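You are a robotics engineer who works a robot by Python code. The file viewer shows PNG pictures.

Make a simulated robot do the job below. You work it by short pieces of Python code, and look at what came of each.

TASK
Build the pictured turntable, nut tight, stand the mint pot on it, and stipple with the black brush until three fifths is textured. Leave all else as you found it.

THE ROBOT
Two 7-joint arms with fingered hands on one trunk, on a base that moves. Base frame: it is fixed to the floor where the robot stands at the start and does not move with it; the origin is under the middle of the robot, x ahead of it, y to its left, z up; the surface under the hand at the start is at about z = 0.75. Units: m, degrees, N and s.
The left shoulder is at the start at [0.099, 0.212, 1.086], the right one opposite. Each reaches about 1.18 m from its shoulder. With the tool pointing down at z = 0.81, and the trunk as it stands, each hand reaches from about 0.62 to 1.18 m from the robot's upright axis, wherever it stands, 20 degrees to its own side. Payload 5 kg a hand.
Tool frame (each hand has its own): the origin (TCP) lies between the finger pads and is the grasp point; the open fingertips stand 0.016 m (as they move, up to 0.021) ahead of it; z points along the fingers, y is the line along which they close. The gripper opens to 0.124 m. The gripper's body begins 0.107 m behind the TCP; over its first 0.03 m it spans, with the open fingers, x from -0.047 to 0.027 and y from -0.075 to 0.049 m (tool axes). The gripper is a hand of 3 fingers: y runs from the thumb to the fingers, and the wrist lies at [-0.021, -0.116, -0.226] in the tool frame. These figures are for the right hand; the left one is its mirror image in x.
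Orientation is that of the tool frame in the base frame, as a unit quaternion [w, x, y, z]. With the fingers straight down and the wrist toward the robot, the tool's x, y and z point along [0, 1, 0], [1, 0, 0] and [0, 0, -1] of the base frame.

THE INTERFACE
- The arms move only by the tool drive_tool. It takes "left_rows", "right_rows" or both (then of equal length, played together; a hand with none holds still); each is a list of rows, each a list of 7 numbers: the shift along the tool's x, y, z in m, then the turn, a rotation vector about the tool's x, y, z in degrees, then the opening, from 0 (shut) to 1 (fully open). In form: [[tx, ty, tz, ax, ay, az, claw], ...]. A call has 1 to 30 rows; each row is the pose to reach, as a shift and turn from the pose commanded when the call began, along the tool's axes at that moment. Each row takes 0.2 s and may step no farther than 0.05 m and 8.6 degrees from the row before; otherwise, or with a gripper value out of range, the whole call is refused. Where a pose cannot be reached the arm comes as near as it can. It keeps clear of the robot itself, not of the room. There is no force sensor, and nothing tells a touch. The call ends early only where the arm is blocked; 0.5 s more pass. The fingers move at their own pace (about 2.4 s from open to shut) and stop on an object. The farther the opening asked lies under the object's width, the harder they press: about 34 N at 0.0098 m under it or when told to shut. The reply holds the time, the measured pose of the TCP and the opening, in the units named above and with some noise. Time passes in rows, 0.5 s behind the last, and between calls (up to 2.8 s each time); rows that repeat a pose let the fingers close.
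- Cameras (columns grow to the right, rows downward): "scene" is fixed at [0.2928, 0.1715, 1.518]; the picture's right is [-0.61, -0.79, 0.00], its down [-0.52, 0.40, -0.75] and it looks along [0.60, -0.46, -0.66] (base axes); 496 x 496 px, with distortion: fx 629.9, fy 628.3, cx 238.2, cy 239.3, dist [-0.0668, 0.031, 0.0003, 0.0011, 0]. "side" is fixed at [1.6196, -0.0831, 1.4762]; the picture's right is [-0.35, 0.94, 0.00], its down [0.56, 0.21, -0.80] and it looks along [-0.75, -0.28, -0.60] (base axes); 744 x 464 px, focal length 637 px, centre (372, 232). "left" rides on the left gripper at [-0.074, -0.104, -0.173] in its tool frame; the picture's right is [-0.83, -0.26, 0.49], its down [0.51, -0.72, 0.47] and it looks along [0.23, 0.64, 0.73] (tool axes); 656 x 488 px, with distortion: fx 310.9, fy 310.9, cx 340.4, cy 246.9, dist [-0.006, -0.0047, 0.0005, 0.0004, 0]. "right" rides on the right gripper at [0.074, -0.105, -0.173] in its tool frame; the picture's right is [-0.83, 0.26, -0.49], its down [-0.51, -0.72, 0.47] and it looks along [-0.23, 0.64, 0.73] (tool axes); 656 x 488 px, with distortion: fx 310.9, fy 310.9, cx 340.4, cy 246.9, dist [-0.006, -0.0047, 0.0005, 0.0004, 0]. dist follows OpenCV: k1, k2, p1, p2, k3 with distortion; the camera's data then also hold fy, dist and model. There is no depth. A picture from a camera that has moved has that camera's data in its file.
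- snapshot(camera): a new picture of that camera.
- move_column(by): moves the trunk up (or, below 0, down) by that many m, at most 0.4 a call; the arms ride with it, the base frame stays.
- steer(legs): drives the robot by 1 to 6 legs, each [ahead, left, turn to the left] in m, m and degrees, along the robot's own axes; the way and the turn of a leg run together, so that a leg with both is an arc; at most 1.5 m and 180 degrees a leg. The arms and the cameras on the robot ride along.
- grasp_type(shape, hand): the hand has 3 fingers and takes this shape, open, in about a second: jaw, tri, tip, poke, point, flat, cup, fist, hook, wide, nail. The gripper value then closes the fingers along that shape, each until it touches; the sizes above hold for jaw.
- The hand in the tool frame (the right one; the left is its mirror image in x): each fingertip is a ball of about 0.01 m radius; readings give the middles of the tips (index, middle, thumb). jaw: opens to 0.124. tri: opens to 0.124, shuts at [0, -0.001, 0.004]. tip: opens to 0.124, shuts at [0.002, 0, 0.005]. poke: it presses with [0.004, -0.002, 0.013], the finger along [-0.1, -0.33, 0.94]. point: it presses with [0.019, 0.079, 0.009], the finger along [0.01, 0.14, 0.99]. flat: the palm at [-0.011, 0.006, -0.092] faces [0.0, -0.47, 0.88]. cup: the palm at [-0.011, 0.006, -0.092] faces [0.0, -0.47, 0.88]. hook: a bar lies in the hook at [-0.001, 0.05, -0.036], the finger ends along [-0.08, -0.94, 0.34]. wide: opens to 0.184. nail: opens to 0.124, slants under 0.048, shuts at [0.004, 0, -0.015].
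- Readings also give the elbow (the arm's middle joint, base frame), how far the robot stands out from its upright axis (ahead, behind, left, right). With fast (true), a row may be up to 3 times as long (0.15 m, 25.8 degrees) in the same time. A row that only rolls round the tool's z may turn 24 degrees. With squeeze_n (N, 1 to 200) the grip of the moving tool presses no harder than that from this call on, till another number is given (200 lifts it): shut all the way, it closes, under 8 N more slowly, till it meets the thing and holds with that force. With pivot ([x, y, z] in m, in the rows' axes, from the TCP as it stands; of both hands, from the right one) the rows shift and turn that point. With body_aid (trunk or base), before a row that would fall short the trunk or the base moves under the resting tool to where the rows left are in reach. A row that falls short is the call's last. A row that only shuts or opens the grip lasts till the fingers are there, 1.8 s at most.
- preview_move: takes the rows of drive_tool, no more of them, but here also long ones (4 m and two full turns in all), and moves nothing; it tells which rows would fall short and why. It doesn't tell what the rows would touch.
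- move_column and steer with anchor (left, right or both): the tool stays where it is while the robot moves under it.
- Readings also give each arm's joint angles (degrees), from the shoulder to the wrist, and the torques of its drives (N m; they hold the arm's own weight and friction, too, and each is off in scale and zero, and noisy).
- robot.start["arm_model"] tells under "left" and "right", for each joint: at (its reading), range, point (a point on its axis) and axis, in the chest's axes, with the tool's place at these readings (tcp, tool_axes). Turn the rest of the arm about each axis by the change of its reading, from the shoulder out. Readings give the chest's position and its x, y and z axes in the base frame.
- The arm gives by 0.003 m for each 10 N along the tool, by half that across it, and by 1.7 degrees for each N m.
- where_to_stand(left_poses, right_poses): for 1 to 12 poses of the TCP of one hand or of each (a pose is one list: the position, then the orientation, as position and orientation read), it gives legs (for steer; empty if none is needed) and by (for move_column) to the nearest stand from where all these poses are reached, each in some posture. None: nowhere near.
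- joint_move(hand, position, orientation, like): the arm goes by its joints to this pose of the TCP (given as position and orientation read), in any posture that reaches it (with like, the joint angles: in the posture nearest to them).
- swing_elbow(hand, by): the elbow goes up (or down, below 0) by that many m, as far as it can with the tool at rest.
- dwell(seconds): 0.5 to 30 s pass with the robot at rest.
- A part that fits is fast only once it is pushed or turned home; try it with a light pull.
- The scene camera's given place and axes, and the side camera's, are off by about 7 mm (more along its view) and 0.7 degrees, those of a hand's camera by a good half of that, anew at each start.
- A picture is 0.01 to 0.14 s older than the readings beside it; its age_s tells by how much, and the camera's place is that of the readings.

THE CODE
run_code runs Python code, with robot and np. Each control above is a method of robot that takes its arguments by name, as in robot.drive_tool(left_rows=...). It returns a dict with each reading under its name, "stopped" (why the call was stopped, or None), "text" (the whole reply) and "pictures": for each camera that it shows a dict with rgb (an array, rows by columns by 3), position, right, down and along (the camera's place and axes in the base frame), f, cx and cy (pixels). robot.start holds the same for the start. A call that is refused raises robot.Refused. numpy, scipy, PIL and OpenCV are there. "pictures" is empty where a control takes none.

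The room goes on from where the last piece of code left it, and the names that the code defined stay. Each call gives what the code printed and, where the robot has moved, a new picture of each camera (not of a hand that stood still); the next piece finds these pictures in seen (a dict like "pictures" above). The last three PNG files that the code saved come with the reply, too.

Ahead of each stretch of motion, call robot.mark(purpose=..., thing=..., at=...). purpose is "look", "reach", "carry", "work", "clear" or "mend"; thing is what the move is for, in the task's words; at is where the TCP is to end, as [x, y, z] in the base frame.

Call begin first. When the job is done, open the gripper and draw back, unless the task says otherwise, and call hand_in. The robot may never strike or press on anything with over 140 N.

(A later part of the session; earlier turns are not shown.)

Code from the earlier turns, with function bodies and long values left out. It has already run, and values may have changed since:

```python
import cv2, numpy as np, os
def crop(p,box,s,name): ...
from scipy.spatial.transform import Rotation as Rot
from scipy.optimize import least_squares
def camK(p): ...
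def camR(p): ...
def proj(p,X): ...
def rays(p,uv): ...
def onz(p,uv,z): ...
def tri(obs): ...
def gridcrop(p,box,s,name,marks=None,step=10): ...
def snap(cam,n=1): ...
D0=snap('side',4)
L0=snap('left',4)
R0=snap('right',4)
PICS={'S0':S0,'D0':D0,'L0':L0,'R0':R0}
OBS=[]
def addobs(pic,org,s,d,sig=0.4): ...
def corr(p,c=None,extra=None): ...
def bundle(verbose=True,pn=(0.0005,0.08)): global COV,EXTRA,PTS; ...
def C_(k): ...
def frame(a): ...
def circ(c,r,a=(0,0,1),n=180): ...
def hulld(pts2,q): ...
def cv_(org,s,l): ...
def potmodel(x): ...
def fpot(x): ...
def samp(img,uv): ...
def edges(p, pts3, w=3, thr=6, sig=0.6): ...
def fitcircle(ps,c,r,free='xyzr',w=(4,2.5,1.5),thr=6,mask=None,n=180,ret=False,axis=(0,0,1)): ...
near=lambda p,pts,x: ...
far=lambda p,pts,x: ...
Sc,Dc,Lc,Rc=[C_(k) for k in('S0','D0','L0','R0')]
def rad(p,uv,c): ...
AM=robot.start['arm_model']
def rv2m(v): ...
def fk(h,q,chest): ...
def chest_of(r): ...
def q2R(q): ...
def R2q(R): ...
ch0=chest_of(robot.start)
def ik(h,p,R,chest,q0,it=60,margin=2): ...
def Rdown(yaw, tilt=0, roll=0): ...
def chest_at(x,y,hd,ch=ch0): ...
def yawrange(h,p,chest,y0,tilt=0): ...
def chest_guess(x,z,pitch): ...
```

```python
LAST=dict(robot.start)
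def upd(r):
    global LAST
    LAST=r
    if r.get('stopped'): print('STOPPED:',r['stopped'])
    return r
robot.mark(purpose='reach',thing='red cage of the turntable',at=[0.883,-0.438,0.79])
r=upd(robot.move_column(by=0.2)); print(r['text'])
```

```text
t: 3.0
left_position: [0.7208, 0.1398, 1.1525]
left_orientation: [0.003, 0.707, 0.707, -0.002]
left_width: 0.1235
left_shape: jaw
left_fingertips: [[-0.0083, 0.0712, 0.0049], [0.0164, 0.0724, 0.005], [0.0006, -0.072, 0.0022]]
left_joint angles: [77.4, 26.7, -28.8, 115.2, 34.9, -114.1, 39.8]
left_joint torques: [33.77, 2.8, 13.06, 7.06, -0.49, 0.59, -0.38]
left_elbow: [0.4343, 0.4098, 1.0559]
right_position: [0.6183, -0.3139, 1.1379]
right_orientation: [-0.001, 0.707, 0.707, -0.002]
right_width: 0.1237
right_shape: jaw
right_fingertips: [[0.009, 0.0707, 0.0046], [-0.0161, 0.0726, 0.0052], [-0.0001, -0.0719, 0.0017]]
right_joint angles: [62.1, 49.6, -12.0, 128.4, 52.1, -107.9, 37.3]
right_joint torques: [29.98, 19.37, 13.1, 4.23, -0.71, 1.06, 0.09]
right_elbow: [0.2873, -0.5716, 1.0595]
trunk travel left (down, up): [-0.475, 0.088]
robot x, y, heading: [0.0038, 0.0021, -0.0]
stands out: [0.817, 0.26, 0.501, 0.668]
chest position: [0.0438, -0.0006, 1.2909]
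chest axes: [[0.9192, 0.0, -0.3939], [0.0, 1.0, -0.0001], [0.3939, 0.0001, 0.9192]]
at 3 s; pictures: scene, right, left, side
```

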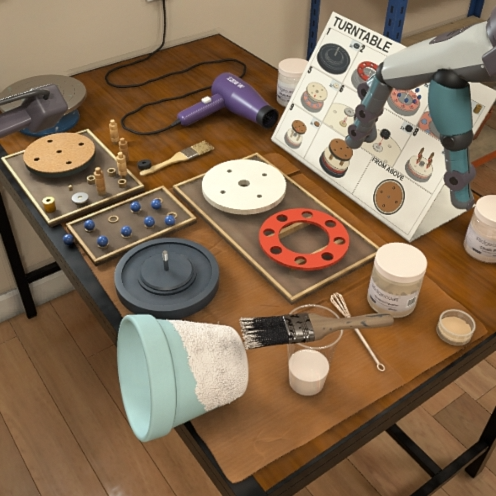

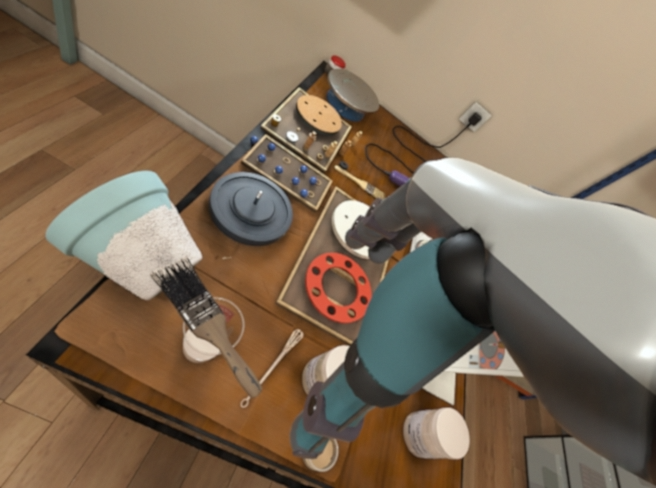

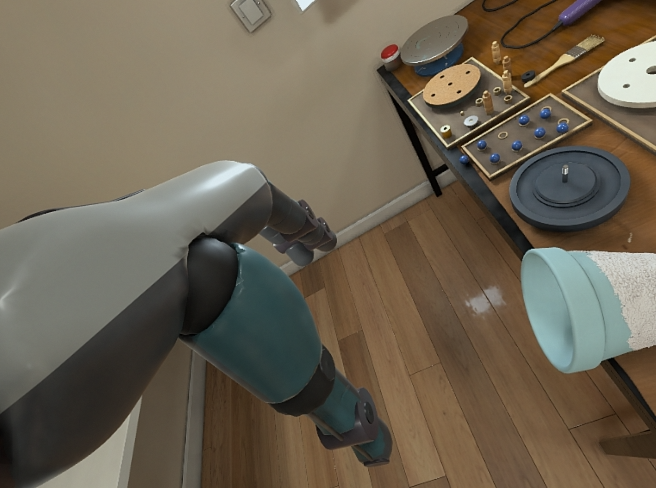

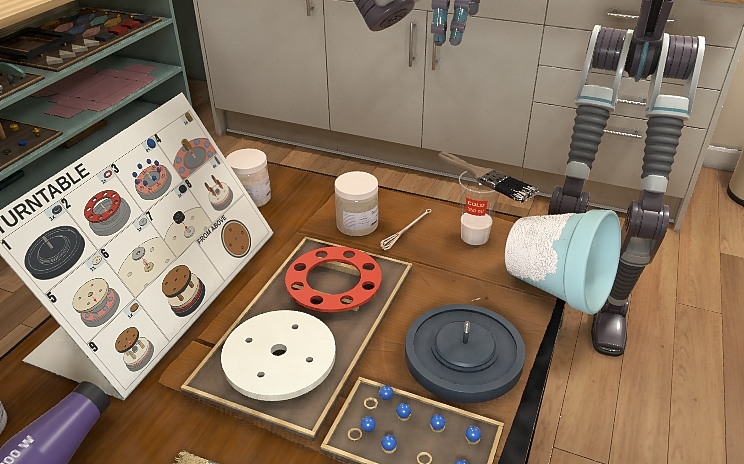

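```python
def ortho(p,c,half,res):
    g=np.arange(-half,half+1e-9,res);X,Y=np.meshgrid(g,g)
    pts=np.stack([c[0]+X,c[1]+Y,c[2]+0*X],-1).reshape(-1,3)
    uv=proj(p,pts).reshape(len(g),len(g),2).astype(np.float32)
    im=cv2.remap(np.ascontiguousarray(p['rgb']),uv[...,0],uv[...,1],cv2.INTER_CUBIC)
    H,W=p['rgb'].shape[:2]
    inside=(uv[...,0].min()>0)and(uv[...,1].min()>0)and(uv[...,0].max()<W-1)and(uv[...,1].max()<H-1) and ((pts-p['position'])@p['along']).min()>0.05
    return im,inside
def peak(m):
    j,i=np.unravel_index(m.argmax(),m.shape)
    if not(0<i<m.shape[1]-1 and 0<j<m.shape[0]-1): return None,m.max()
    dx=0.5*(m[j,i-1]-m[j,i+1])/(m[j,i-1]-2*m[j,i]+m[j,i+1]);dy=0.5*(m[j-1,i]-m[j+1,i])/(m[j-1,i]-2*m[j,i]+m[j+1,i])
    return np.array([i+dx,j+dy]),m.max()
def gray(im): return cv2.GaussianBlur(im.astype(np.float32).mean(2),(0,0),2)
def matchpt(p,ref,X,half=0.010,search=0.005,res=0.0004):
    a,i1=ortho(ref,X,half,res);b,i2=ortho(p,X,half+search,res)
    if not(i1 and i2): return None,0
    m=cv2.matchTemplate(gray(b),gray(a),cv2.TM_CCOEFF_NORMED);pk,sc=peak(m)
    if pk is None: return None,0
    d=(pk-(np.array(m.shape[::-1])-1)/2)*res
    return X+np.r_[d,0],sc
def blue(p):
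    im=p['rgb'].astype(float);return (im[...,2]-im[...,0])/(im.sum(2)+40)
def fitball(p,X,r=0.0095):
    # returns the pixel of a blue ball's centre
    c=np.array(X,float);d=c-p['position'];u,v,a=frame(d)
    uv=proj(p,c)[0];H,W=p['rgb'].shape[:2]
    rp=p['f']*r/np.dot(d,p['along'])
    if not(rp+3<uv[0]<W-rp-3 and rp+3<uv[1]<H-rp-3) or np.dot(d,p['along'])<0.05: return None
    g=np.arange(-1.7*r,1.7*r,r/16);U,V=np.meshgrid(g,g)
    pts=c+U[...,None]*u+V[...,None]*v
    px=proj(p,pts.reshape(-1,3)).reshape(len(g),len(g),2)
    im=samp(p['rgb'].astype(float),px);b=(im[...,2]-im[...,0]);bn=b/(im.sum(2)+40)
    m=((bn>0.09)&(b>14)).astype(np.uint8)
    n,lab,st,cen=cv2.connectedComponentsWithStats(m)
    if n<2: return None
    j=1+st[1:,4].argmax();cs,_=cv2.findContours((lab==j).astype(np.uint8),cv2.RETR_EXTERNAL,cv2.CHAIN_APPROX_NONE)
    q=max(cs,key=len)[:,0,:].astype(float)*r/16+g[0]
    s=least_squares(lambda x:np.linalg.norm(q-x[:2],axis=1)-x[2],[*q.mean(0),r],loss='cauchy',f_scale=r/20,x_scale=1e-3)
    rr=s.x[2]+r/32
    if not(0.75*r<rr<1.2*r) or np.mean(np.abs(s.fun)<r/8)<0.7: return None
    return proj(p,c+s.x[0]*u+s.x[1]*v)[0],rr
PLANAR=['ring','H1','H2','H3','H4','Hc','W1','W2','W3','W4','ct1','ct2','ct3','ct4','bt1','bt2','bt3','bt4','gt1','gt2','gt4','washer','whisk','R1','R2','R3','R4','R5','R6','R7']
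BALLS=[f'B{i}' for i in range(1,9)]
def autoobs(name,search=0.006,thr=0.85):
    global OBS
    OBS=[o for o in OBS if o[0]!=name]
    p=C_(name);got=[]
    for k in PLANAR:
        best=None
        for rn in('D0','S0'):
            o=[o for o in OBS if o[0]==rn and o[1]==k]
            if not o: continue
            ref=C_(rn);X=onz(ref,o[0][2],PTS[k][2])
            Y,sc=matchpt(p,ref,X,half=0.014 if k[0] in 'Rrw' else 0.010,search=search)
            if Y is not None and sc>thr and(best is None or sc>best[1]): best=(Y,sc)
        if best: OBS.append((name,k,proj(p,best[0])[0],0.4 if k[1]!='t' else 0.8));got.append(k)
    for k in BALLS:
        b=fitball(p,PTS[k])
        if b: OBS.append((name,k,b[0],0.4));got.append(k+'(%.1f)'%(b[1]*1e3))
    print(name,got)
PICS['L1']=snap('left',3);PICS['R1']=snap('right',3);PICS['S1']=snap('scene',4);PICS['D1']=snap('side',4)
autoobs('L1');autoobs('R1');sd=bundle()
for k in('stud','Wc','B3','Hc'):print(k,PTS[k],sd[k]*1e3)
ch1=chest_of(LAST)
for st in [(1.0,0.40,-90),(1.0,0.46,-90),(0.95,0.44,-90)]:
    ch=chest_at(*st,ch1);print(st)
    for nm,h,p in [('base','left',(0.956,-0.194,0.81)),('base','right',(0.956,-0.194,0.81)),('cage','right',(0.883,-0.438,0.78)),('cage','left',(0.883,-0.438,0.78)),('white','left',(1.068,-0.444,0.78)),('ball1','left',(1.15,-0.103,0.76)),('cork','left',(1.39,-0.2,0.78)),('nut','left',(1.275,-0.339,0.76)),('brush','right',(0.62,-0.3,0.88))]:
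        print('  ',nm,h,yawrange(h,p,ch,-90))
```

```text
L1 ['ring', 'H1', 'H2', 'H3', 'H4', 'Hc', 'W1', 'W4', 'ct2', 'ct3', 'ct4', 'bt1', 'bt2', 'bt3', 'bt4', 'gt1', 'washer', 'B1(10.1)', 'B2(8.8)', 'B3(8.9)', 'B4(9.0)', 'B5(9.3)', 'B6(9.3)', 'B7(9.3)', 'B8(9.2)']
R1 ['H1', 'H2', 'H3', 'H4', 'Hc', 'W1', 'ct2', 'ct3', 'ct4', 'bt1', 'bt3', 'bt4', 'gt1', 'gt2', 'R1', 'R2', 'R3', 'R4', 'R5', 'R6', 'R7', 'B1(8.8)', 'B2(7.8)', 'B3(7.5)', 'B4(7.3)', 'B5(7.7)', 'B6(7.6)', 'B7(7.8)', 'B8(7.7)']
scene [ 2.8 -0.8 -8.5] [-0.62  0.08 -0.76] sd [2.6 2.5 3.2] [0.16 0.17 0.15]
side [-0.8  1.1  3.7] [ 0.22 -0.25  0.41] sd [3.3 3.3 4.3] [0.22 0.19 0.22]
left [ 1.  -2.   2.3] [ 0.07 -0.35 -0.03] sd [1.8 1.8 2.5] [0.16 0.16 0.16]
right [-2.3 -0.7 -2.4] [-0.13  0.14  0.09] sd [1.8 1.9 2.6] [0.16 0.16 0.15]
S0 rms 0.18 [] 
L0 rms 0.21 [] (array([ 0.2, -0.1,  0. ]), array([-0.01,  0.02,  0.05]))
R0 rms 0.25 [('gt2', array([-1.3,  0.3]))] (array([-0.1, -0.3,  0.1]), array([0.04, 0.01, 0.02]))
D0 rms 0.13 [] 
L1 rms 0.21 [] (array([-0.2, -0. ,  0. ]), array([ 0.01, -0.05, -0.05]))
R1 rms 0.21 [] (array([ 0. ,  0.3, -0.1]), array([-0.06,  0.  , -0.01]))
stud [ 0.9556 -0.194   0.8228] [2.809  2.1659 2.823 ]
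Wc [ 1.0668 -0.4433  0.7868] [3.2556 2.74   3.2974]
B3 [ 1.0972 -0.1471  0.7702] [3.1254 2.3369 2.9786]
Hc [ 1.3904 -0.2019  0.7833] [4.5985 2.8391 3.5695]
(1.0, 0.4, -90)
   base left ([-290, -30], array([ 46.,  17., -50., 118.,  -0., -96.,  52.]), array([1.33, 0.14, 0.86]))
   base right ([-160, 110], array([ 42.,  25., -43., 123.,   5., -92.,  48.]), array([0.61, 0.17, 0.87]))
   cage right ([-230, 50], array([ 58.,  21., -37.,  87.,  16., -73.,  34.]), array([0.64, 0.05, 0.93]))
   cage left ([-200, 0], array([ 65.,   2., -47.,  74.,   5., -76.,  46.]), array([ 1.2 , -0.  ,  0.94]))
   white left ([-220, 40], array([ 60.,  17., -39.,  84.,  14., -74.,  37.]), array([1.33, 0.04, 0.93]))
   ball1 left ([-290, 0], array([ 23.,  38., -33., 132.,   5., -81.,  48.]), array([1.49, 0.31, 0.89]))
   cork left ([-290, 50], array([ 19.,  53., -10., 117.,  33., -63.,  31.]), array([1.59, 0.32, 0.99]))
   nut left ([-290, 50], array([ 43.,  37., -26., 101.,  24., -69.,  30.]), array([1.48, 0.17, 0.92]))
   brush right ([-220, 110], array([ 40.,  49., -15., 111.,  38., -75.,  26.]), array([0.43, 0.21, 0.99]))
(1.0, 0.46, -90)
   base left ([-290, -20], array([ 50.,  16., -48., 110.,   3., -92.,  50.]), array([1.31, 0.16, 0.88]))
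   base right ([-170, 110], array([ 47.,  23., -42., 115.,   8., -89.,  46.]), array([0.62, 0.19, 0.88]))
   cage right ([-200, 10], array([ 64.,  17., -37.,  75.,  18., -68.,  31.]), array([0.67, 0.07, 0.95]))
   cage left ([-170, -30], array([ 71.,  -1., -46.,  61.,   7., -69.,  43.]), array([1.17, 0.03, 0.98]))
   white left ([-180, 10], array([ 66.,  14., -39.,  72.,  15., -69.,  33.]), array([1.3 , 0.06, 0.96]))
   ball1 left ([-290, 0], array([ 30.,  36., -33., 125.,   8., -80.,  45.]), array([1.47, 0.32, 0.89]))
   cork left ([-290, 70], array([ 29.,  49., -15., 109.,  34., -64.,  27.]), array([1.57, 0.33, 0.97]))
   nut left ([-270, 100], array([ 50.,  33., -28.,  92.,  25., -67.,  26.]), array([1.46, 0.19, 0.93]))
   brush right ([-290, 100], array([ 48.,  45., -19., 102.,  37., -75.,  22.]), array([0.46, 0.22, 0.98]))
(0.95, 0.44, -90)
   base left ([-290, -20], array([ 47.,  21., -45., 116.,   5., -92.,  48.]), array([1.31, 0.17, 0.88]))
   base right ([-160, 110], array([ 47.,  19., -46., 115.,   4., -92.,  49.]), array([0.6 , 0.17, 0.87]))
   cage right ([-200, 20], array([ 63.,  15., -39.,  77.,  14., -71.,  35.]), array([0.64, 0.05, 0.94]))
   cage left ([-190, -10], array([ 67.,   4., -45.,  70.,   8., -72.,  42.]), array([1.17, 0.03, 0.96]))
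   white left ([-200, 20], array([ 63.,  18., -37.,  78.,  17., -69.,  32.]), array([1.29, 0.06, 0.95]))
   ball1 left ([-290, 10], array([ 24.,  41., -28., 128.,  11., -77.,  44.]), array([1.46, 0.34, 0.91]))
   cork left ([-290, 110], array([ 24.,  53., -10., 109.,  38., -60.,  24.]), array([1.54, 0.34, 0.99]))
   nut left ([-270, 110], array([ 46.,  37., -25.,  93.,  29., -65.,  24.]), array([1.44, 0.19, 0.94]))
   brush right ([-210, 110], array([ 48.,  43., -21., 107.,  34., -78.,  27.]), array([0.42, 0.2 , 0.97]))
at 3 s; pictures: none, as the robot has not moved
```

```python
r=upd(robot.steer(legs=[[0.28,0.45,-30]])); print(r['text'])
```

```text
t: 7.6
left_position: [1.0745, 0.0999, 1.1526]
left_orientation: [0.001, 0.87, 0.494, 0.0]
left_width: 0.1235
left_shape: jaw
left_fingertips: [[-0.0083, 0.0712, 0.0049], [0.0164, 0.0724, 0.005], [0.0006, -0.072, 0.0022]]
left_joint angles: [77.6, 26.7, -29.0, 115.1, 34.8, -114.3, 39.7]
left_joint torques: [34.34, 3.38, 12.72, 7.34, -0.74, 0.7, -0.37]
left_elbow: [0.9665, 0.4766, 1.0532]
right_position: [0.7561, -0.2383, 1.1407]
right_orientation: [0.0, 0.87, 0.494, -0.001]
right_width: 0.1237
right_shape: jaw
right_fingertips: [[0.009, 0.0707, 0.0046], [-0.0161, 0.0726, 0.0052], [-0.0001, -0.0719, 0.0017]]
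right_joint angles: [62.2, 49.6, -11.9, 128.3, 52.1, -108.0, 37.3]
right_joint torques: [29.82, 19.36, 13.47, 4.3, -0.78, 1.23, 0.15]
right_elbow: [0.3393, -0.2878, 1.0625]
trunk travel left (down, up): [-0.473, 0.09]
robot x, y, heading: [0.3853, 0.347, -30.9]
stands out: [0.816, 0.26, 0.5, 0.668]
chest position: [0.4209, 0.3271, 1.2902]
chest axes: [[0.7897, -0.4712, -0.3928], [0.5126, 0.8586, 0.0004], [0.337, -0.2017, 0.9196]]
at 8 s; pictures: scene, right, left, side
```

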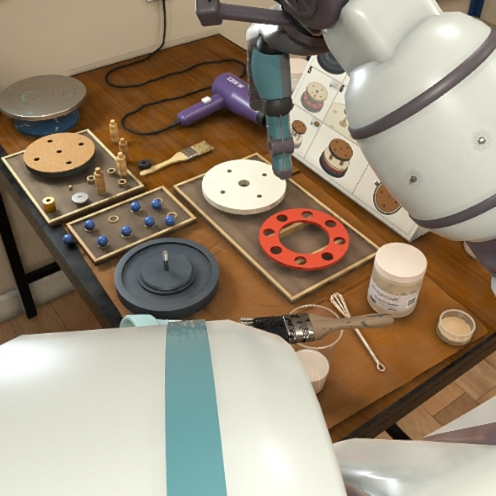

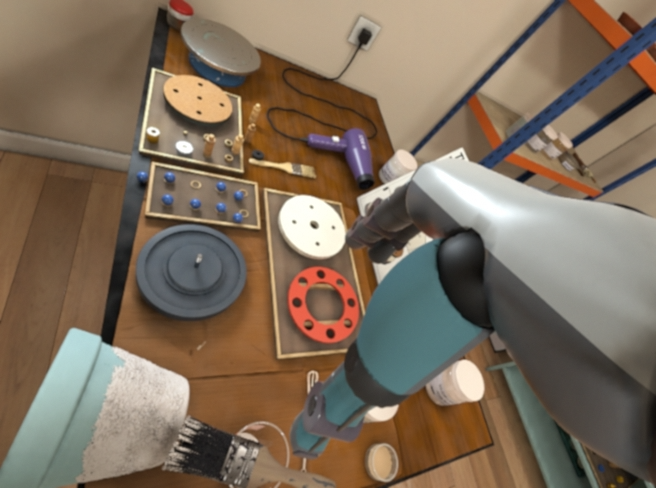

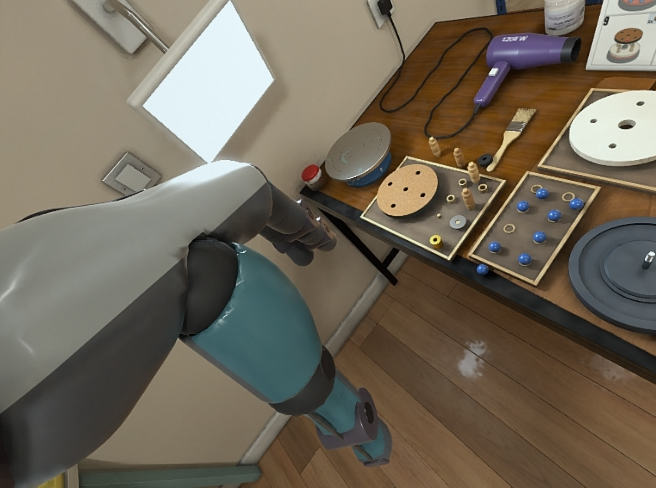

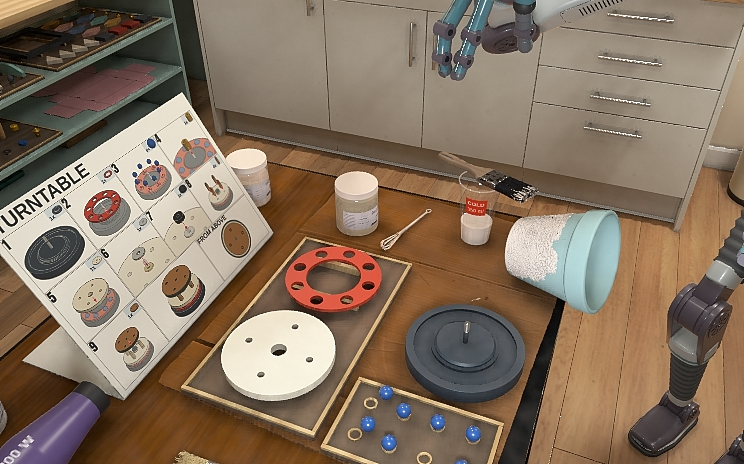

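```python
PICS['L2']=snap('left',3);PICS['R2']=snap('right',3)
autoobs('L2',0.008);autoobs('R2',0.008);sd=bundle()
for k in('stud','Wc','B3','Hc'):print(k,PTS[k],sd[k]*1e3)
for c in [(275,78),(211,163),(142,106)]: print(tri([(C_('L1'),(303,11)),(C_('L2'),c)]))
print('switch',tri([(C_('L1'),(251,12)),(C_('L2'),(131,178))]))
p=C_('L2')
for uv in [(95,25),(140,15)]:
    v=rays(p,uv)[0];print(p['position']+v*(1.78-p['position'][0])/v[0])
gridcrop(PICS['L2'],(340,110,656,320),4.5,'a.png');
```

```text
L2 ['ring', 'H1', 'H2', 'H3', 'H4', 'Hc', 'W1', 'W4', 'ct2', 'ct3', 'ct4', 'bt1', 'bt2', 'bt3', 'bt4', 'gt1', 'gt4', 'B1(11.0)', 'B2(9.4)', 'B3(9.5)', 'B4(9.6)', 'B5(9.6)', 'B6(9.6)', 'B7(9.7)', 'B8(9.7)']
R2 ['ring', 'H1', 'H2', 'H3', 'H4', 'Hc', 'W1', 'W2', 'W3', 'W4', 'ct2', 'ct3', 'ct4', 'bt1', 'bt3', 'bt4', 'gt1', 'gt2', 'gt4', 'washer', 'R1', 'R3', 'R4', 'R5', 'R6', 'R7', 'B1(9.3)', 'B2(8.7)', 'B3(8.8)', 'B4(8.4)', 'B5(8.6)', 'B6(8.6)', 'B7(8.8)', 'B8(8.6)']
scene [ 2.7 -0.7 -7.5] [-0.58 -0.01 -0.77] sd [2.4 2.4 2.9] [0.13 0.14 0.14]
side [-0.9  1.6  2.5] [ 0.2  -0.23  0.35] sd [3.1 3.1 3.2] [0.19 0.17 0.19]
left [ 0.9 -2.5  3.4] [ 0.09 -0.42 -0.1 ] sd [1.7 1.6 2.1] [0.14 0.14 0.13]
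right [-2.4 -1.6 -1.5] [-0.03  0.14  0.05] sd [1.5 1.5 2.1] [0.12 0.13 0.14]
S0 rms 0.17 [] 
L0 rms 0.24 [] (array([ 0.2, -0.1,  0. ]), array([-0.01,  0.01,  0.04]))
R0 rms 0.29 [('gt2', array([-1.6,  0.3]))] (array([-0.2, -0.3,  0.1]), array([0.03, 0.  , 0.03]))
D0 rms 0.15 [] 
L1 rms 0.17 [] (array([-0.2,  0. ,  0. ]), array([ 0.  , -0.06, -0.04]))
R1 rms 0.17 [] (array([-0.1,  0.3, -0.1]), array([-0.07, -0.01,  0.01]))
L2 rms 0.34 [('bt2', array([-1.6, -1.1]))] (array([ 0. , -0.1,  0. ]), array([ 0.01,  0.01, -0.01]))
R2 rms 0.20 [('gt2', array([ 0.6, -1. ]))] (array([ 0.1, -0.1, -0.1]), array([ 0.04,  0.02, -0.03]))
stud [ 0.957  -0.1931  0.8232] [1.6834 1.4377 2.4279]
Wc [ 1.0685 -0.4421  0.7872] [1.8858 1.5779 2.8871]
B3 [ 1.0987 -0.1461  0.7707] [1.8552 1.6629 2.5439]
Hc [ 1.3916 -0.2005  0.7841] [2.8942 2.0435 3.0621]
(array([1.0768, 0.0389, 1.243 ]), [array([-11.6, -37. ]), array([40.4, 72.4])])
(array([1.614 , 0.0251, 1.0736]), [array([ 0.2, -0.4]), array([-0.1,  0.4])])
(array([0.4548, 0.1044, 1.3832]), [array([77.8, -4.1]), array([-30.9,   7.4])])
switch (array([1.9247, 0.1607, 1.0901]), [array([-0.,  0.]), array([ 0.1, -0.1])])
[ 1.78   -0.0502  1.3317]
[ 1.78   -0.1261  1.296 ]
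at 8 s; pictures: a.png
```

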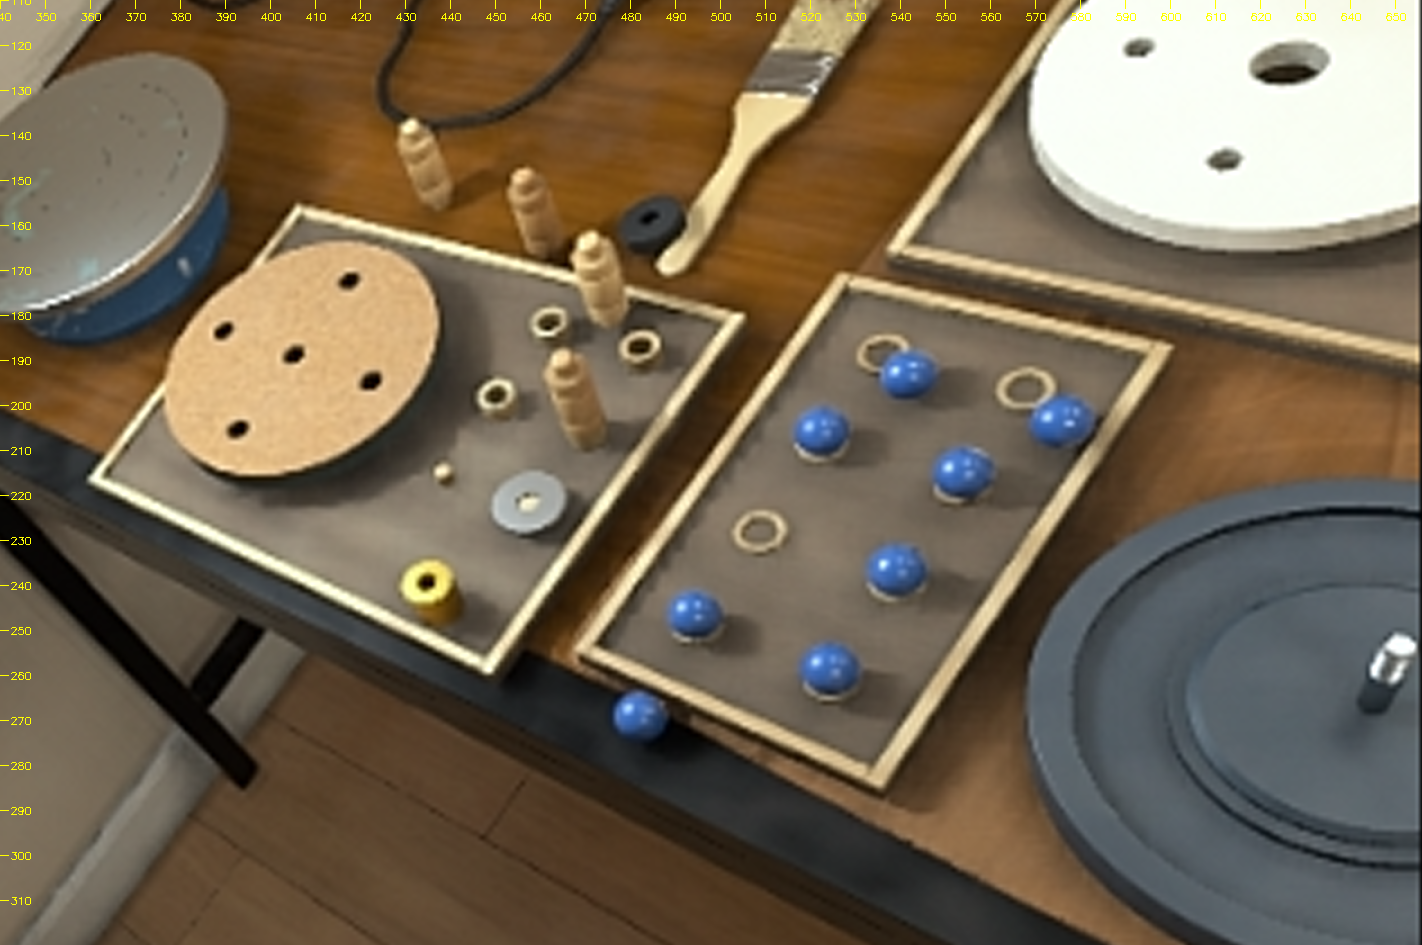

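```python
p=C_('L2');v=rays(p,[(142,106),(229,0),(275,78),(211,163)])
k=np.linalg.solve(np.c_[v[1],-v[2],v[3]],v[0]);k=np.r_[1,k]
for sc in(0.45,0.5,0.55,0.6,0.65): print(sc,(p['position']+v*k[:,None]*sc).round(3).tolist())
gridcrop(PICS['L2'],(0,0,330,220),3.5,'a.png',step=20)
gridcrop(PICS['R1'],(250,0,520,160),4,'b.png',step=20);
```

```text
0.45 [[1.393, 0.046, 1.256], [1.4, -0.122, 1.261], [1.441, -0.127, 1.146], [1.434, 0.042, 1.142]]
0.5 [[1.442, 0.042, 1.249], [1.45, -0.145, 1.254], [1.496, -0.151, 1.126], [1.488, 0.036, 1.122]]
0.55 [[1.492, 0.037, 1.241], [1.5, -0.169, 1.247], [1.551, -0.175, 1.107], [1.542, 0.031, 1.101]]
0.6 [[1.541, 0.032, 1.233], [1.55, -0.192, 1.239], [1.605, -0.198, 1.087], [1.596, 0.026, 1.081]]
0.65 [[1.59, 0.028, 1.226], [1.6, -0.216, 1.232], [1.66, -0.222, 1.067], [1.649, 0.021, 1.061]]
at 8 s; pictures: a.png, b.png
```

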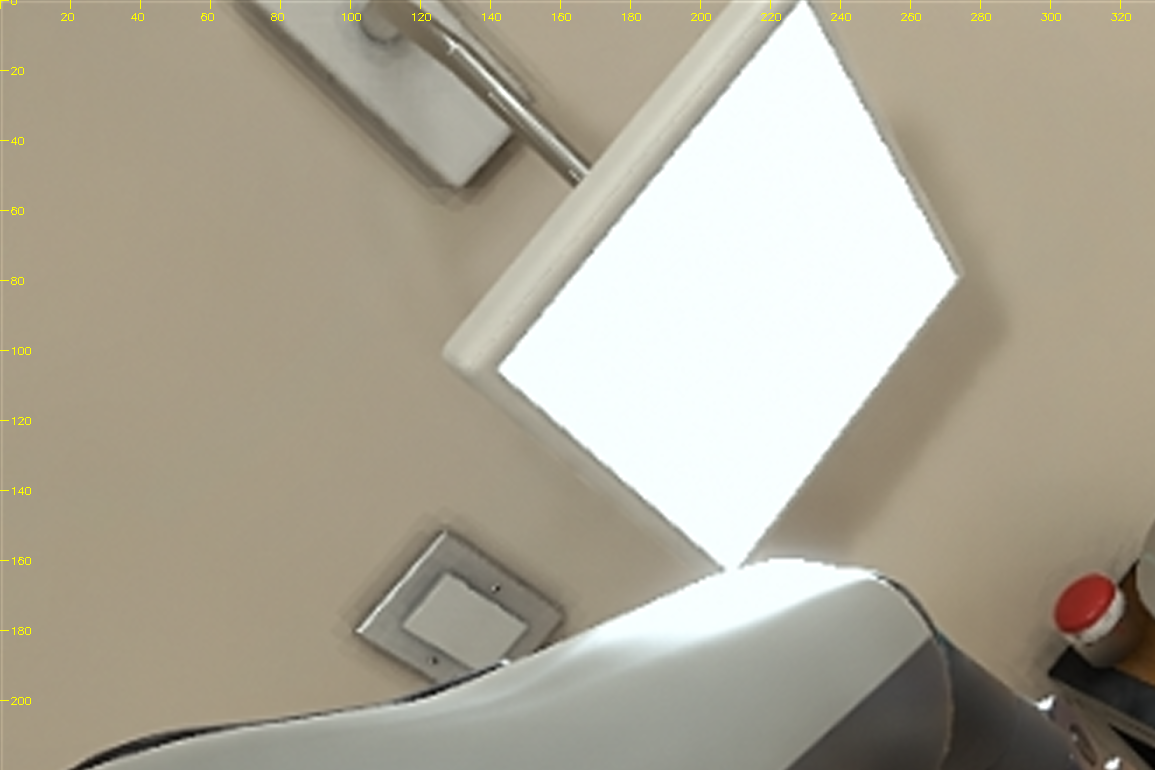

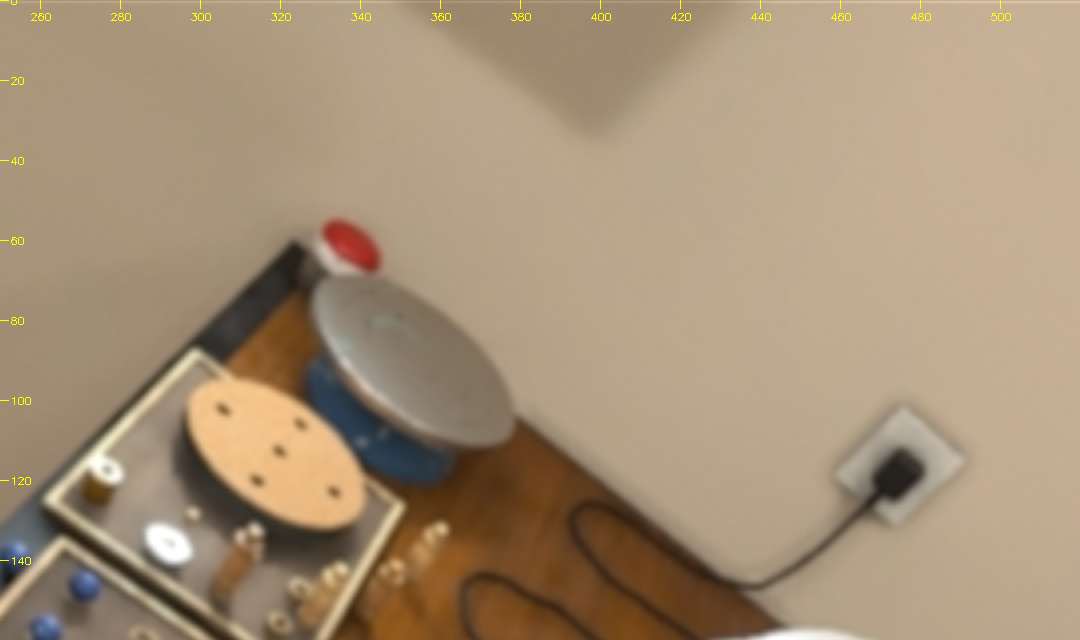

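```python
def leg_to(x,y,hd):
    x0,y0,h0=LAST['robot x, y, heading'];th=np.radians(hd-h0);c,s=np.cos(np.radians(h0)),np.sin(np.radians(h0))
    d=np.array([[c,s],[-s,c]])@[x-x0,y-y0]
    V=np.eye(2) if abs(th)<1e-6 else np.array([[np.sin(th),-(1-np.cos(th))],[1-np.cos(th),np.sin(th)]])/th
    return [float(a) for a in np.r_[np.linalg.solve(V,d),hd-h0]]
lg=leg_to(0.98,0.44,-90);print(lg)
r=upd(robot.steer(legs=[lg])); print(r['text'])
```

```text
[0.2221092288835209, 0.5889762851050936, -59.1]
t: 13.1
left_position: [1.1166, -0.2876, 1.153]
left_orientation: [-0.002, 1.0, 0.0, -0.001]
left_width: 0.1235
left_shape: jaw
left_fingertips: [[-0.0083, 0.0712, 0.0049], [0.0164, 0.0724, 0.005], [0.0006, -0.072, 0.0022]]
left_joint angles: [77.6, 26.7, -29.0, 115.1, 34.8, -114.4, 39.7]
left_joint torques: [34.2, 3.15, 13.04, 7.6, -0.48, 0.76, -0.46]
left_elbow: [1.3901, 0.0008, 1.0552]
right_position: [0.6646, -0.1845, 1.1395]
right_orientation: [-0.001, 1.0, -0.001, -0.001]
right_width: 0.1237
right_shape: jaw
right_fingertips: [[0.009, 0.0707, 0.0046], [-0.0161, 0.0726, 0.0052], [-0.0001, -0.0719, 0.0017]]
right_joint angles: [62.2, 49.6, -11.9, 128.3, 52.1, -107.9, 37.3]
right_joint torques: [30.68, 19.3, 13.19, 4.36, -0.9, 1.05, 0.16]
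right_elbow: [0.4075, 0.1478, 1.0564]
trunk travel left (down, up): [-0.473, 0.09]
robot x, y, heading: [0.9761, 0.4302, -90.0]
stands out: [0.817, 0.26, 0.501, 0.667]
chest position: [0.9783, 0.3903, 1.2896]
chest axes: [[-0.0014, -0.9194, -0.3934], [1.0, -0.0013, -0.0005], [-0.0001, -0.3934, 0.9194]]
cut short: leg 1
at 13 s; pictures: scene, right, left, side
```

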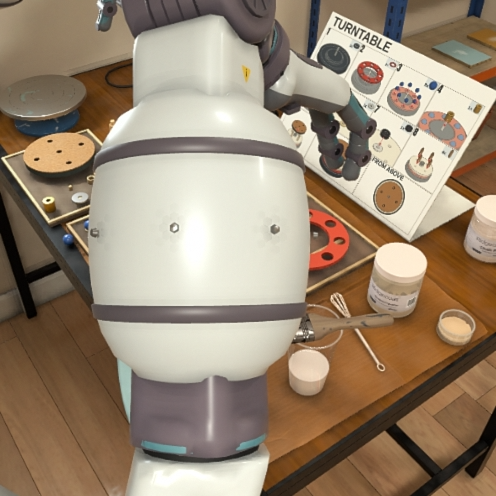

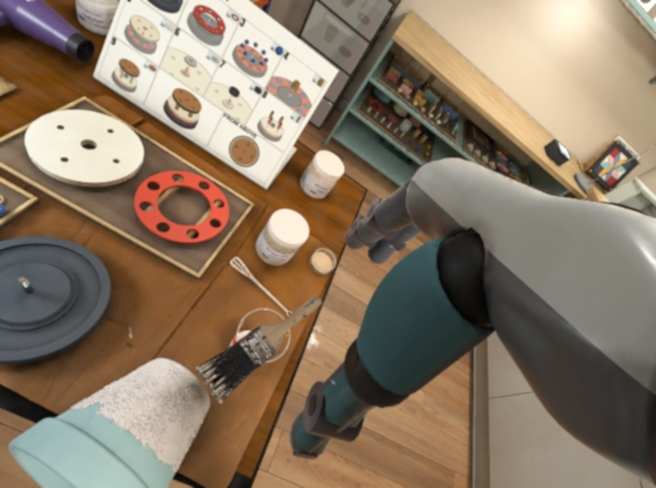

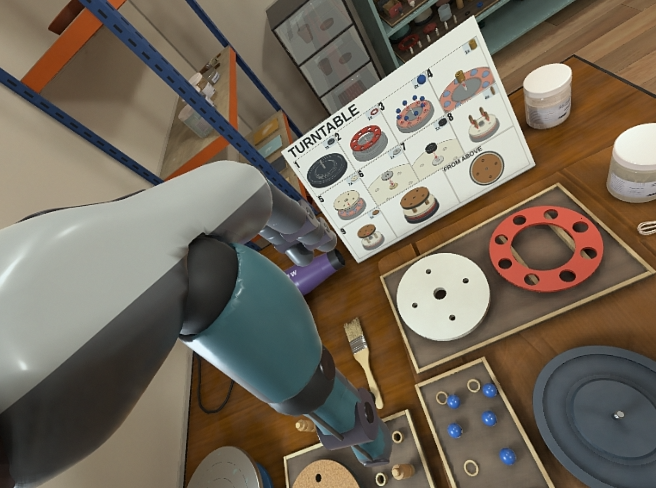

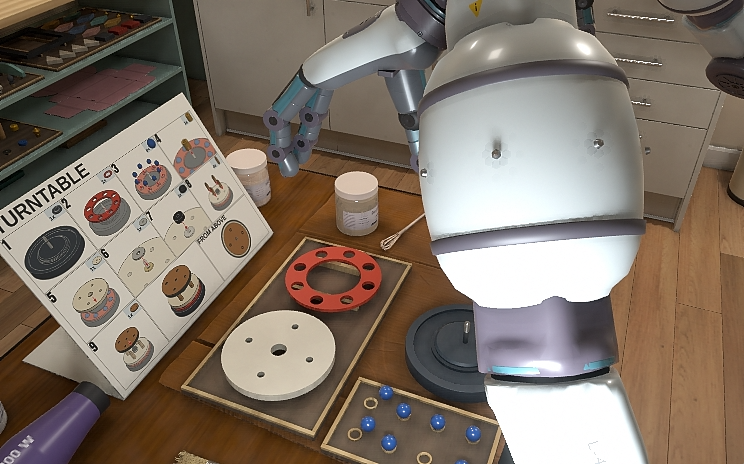

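```python
PICS['L3']=snap('left',3);PICS['R3']=snap('right',3)
autoobs('L3',0.008);autoobs('R3',0.008);sd=bundle()
for k in('stud','Wc','B3','Hc'):print(k,PTS[k],sd[k]*1e3)
for k in PICS:
    if k[0] in 'LR': print(k,PICS[k]['position'],PICS[k]['along'],PICS[k]['right'])
print(LAST['pictures'].keys(),[ (k,v['position']) for k,v in LAST['pictures'].items()],[(k,v['position']) for k,v in seen.items()])
gridcrop(PICS['L3'],(270,10,550,270),5,'a.png',step=0)
gridcrop(PICS['L3'],(370,170,656,488),4,'b.png');
```

```text
L3 ['W1', 'W2', 'W3', 'W4', 'ct3', 'ct4', 'bt3', 'bt4', 'gt1', 'gt4', 'R1', 'R3', 'R5', 'R7', 'B4(9.9)', 'B5(9.8)', 'B6(9.9)', 'B7(9.8)', 'B8(10.0)']
R3 ['W1', 'W2', 'W3', 'W4', 'bt3', 'gt2', 'gt4', 'R1', 'R3', 'R4', 'R5', 'R6', 'R7']
scene [ 2.9 -1.3 -5.5] [-0.58 -0.04 -0.72] sd [2.2 2.3 2.5] [0.11 0.13 0.12]
side [-1.9  1.4  3. ] [ 0.12 -0.23  0.33] sd [2.8 2.9 3. ] [0.16 0.15 0.17]
left [ 1.8 -3.9  4.3] [ 0.11 -0.47 -0.09] sd [1.5 1.4 1.8] [0.12 0.12 0.11]
right [-1.9 -1.7 -0. ] [-0.01  0.1   0.08] sd [1.3 1.3 1.7] [0.11 0.11 0.12]
S0 rms 0.18 [] 
L0 rms 0.24 [] (array([0.2, 0. , 0. ]), array([-0.02,  0.01,  0.06]))
R0 rms 0.30 [('gt2', array([-1.7,  0.4]))] (array([-0.1, -0.3,  0.1]), array([0.04, 0.03, 0.04]))
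D0 rms 0.16 [] 
L1 rms 0.17 [] (array([-0.1,  0.1,  0. ]), array([-0.01, -0.04, -0.02]))
R1 rms 0.17 [] (array([ 0. ,  0.3, -0. ]), array([-0.08,  0.02,  0.01]))
L2 rms 0.33 [('bt2', array([-1.7, -1.1]))] (array([-0. ,  0.1,  0.1]), array([-0.03, -0.01,  0.02]))
R2 rms 0.19 [] (array([ 0.1, -0.2,  0. ]), array([ 0.05,  0.02, -0.03]))
L3 rms 0.18 [] (array([ 0.1, -0.4, -0.1]), array([ 0.07,  0.01, -0.06]))
R3 rms 0.23 [] (array([-0.1,  0.1, -0.1]), array([-0.02, -0.05, -0.02]))
stud [ 0.9582 -0.1938  0.8228] [1.076  0.8916 2.2986]
Wc [ 1.0696 -0.4426  0.7866] [1.4386 1.2221 2.6301]
B3 [ 1.0998 -0.1468  0.7705] [1.3083 1.1238 2.43  ]
Hc [ 1.3925 -0.2011  0.7839] [2.6079 1.6773 2.8488]
L0 [0.6156 0.0683 1.1265] [ 0.6405  0.2319 -0.732 ] [-0.2617 -0.8304 -0.492 ]
R0 [ 0.5137 -0.2401  1.1125] [ 0.6413 -0.2328 -0.7311] [ 0.2617 -0.8294  0.4937]
L1 [0.6174 0.0678 1.3244] [ 0.6395  0.2288 -0.734 ] [-0.2628 -0.8321 -0.4884]
R1 [ 0.5169 -0.2389  1.3114] [ 0.639  -0.2342 -0.7327] [ 0.2631 -0.8285  0.4943]
L2 [0.9479 0.0915 1.3265] [ 0.6684 -0.1286 -0.7326] [-0.6505 -0.5786 -0.492 ]
R2 [ 0.7025 -0.1204  1.3122] [ 0.4307 -0.5292 -0.7311] [-0.2012 -0.846   0.4938]
L3 [ 1.0451 -0.1812  1.3253] [ 0.2314 -0.6401 -0.7326] [-0.8296  0.2636 -0.4923]
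R3 [ 0.7375 -0.0823  1.3137] [-0.2352 -0.6393 -0.7321] [-0.8293 -0.2608  0.4941]
dict_keys([]) [] [('scene', array([0.2928, 0.1715, 1.518 ])), ('right', array([ 0.7375, -0.0823,  1.3137])), ('left', array([ 1.0451, -0.1812,  1.3253])), ('side', array([ 1.6196, -0.0831,  1.4762]))]
at 13 s; pictures: a.png, b.png
```

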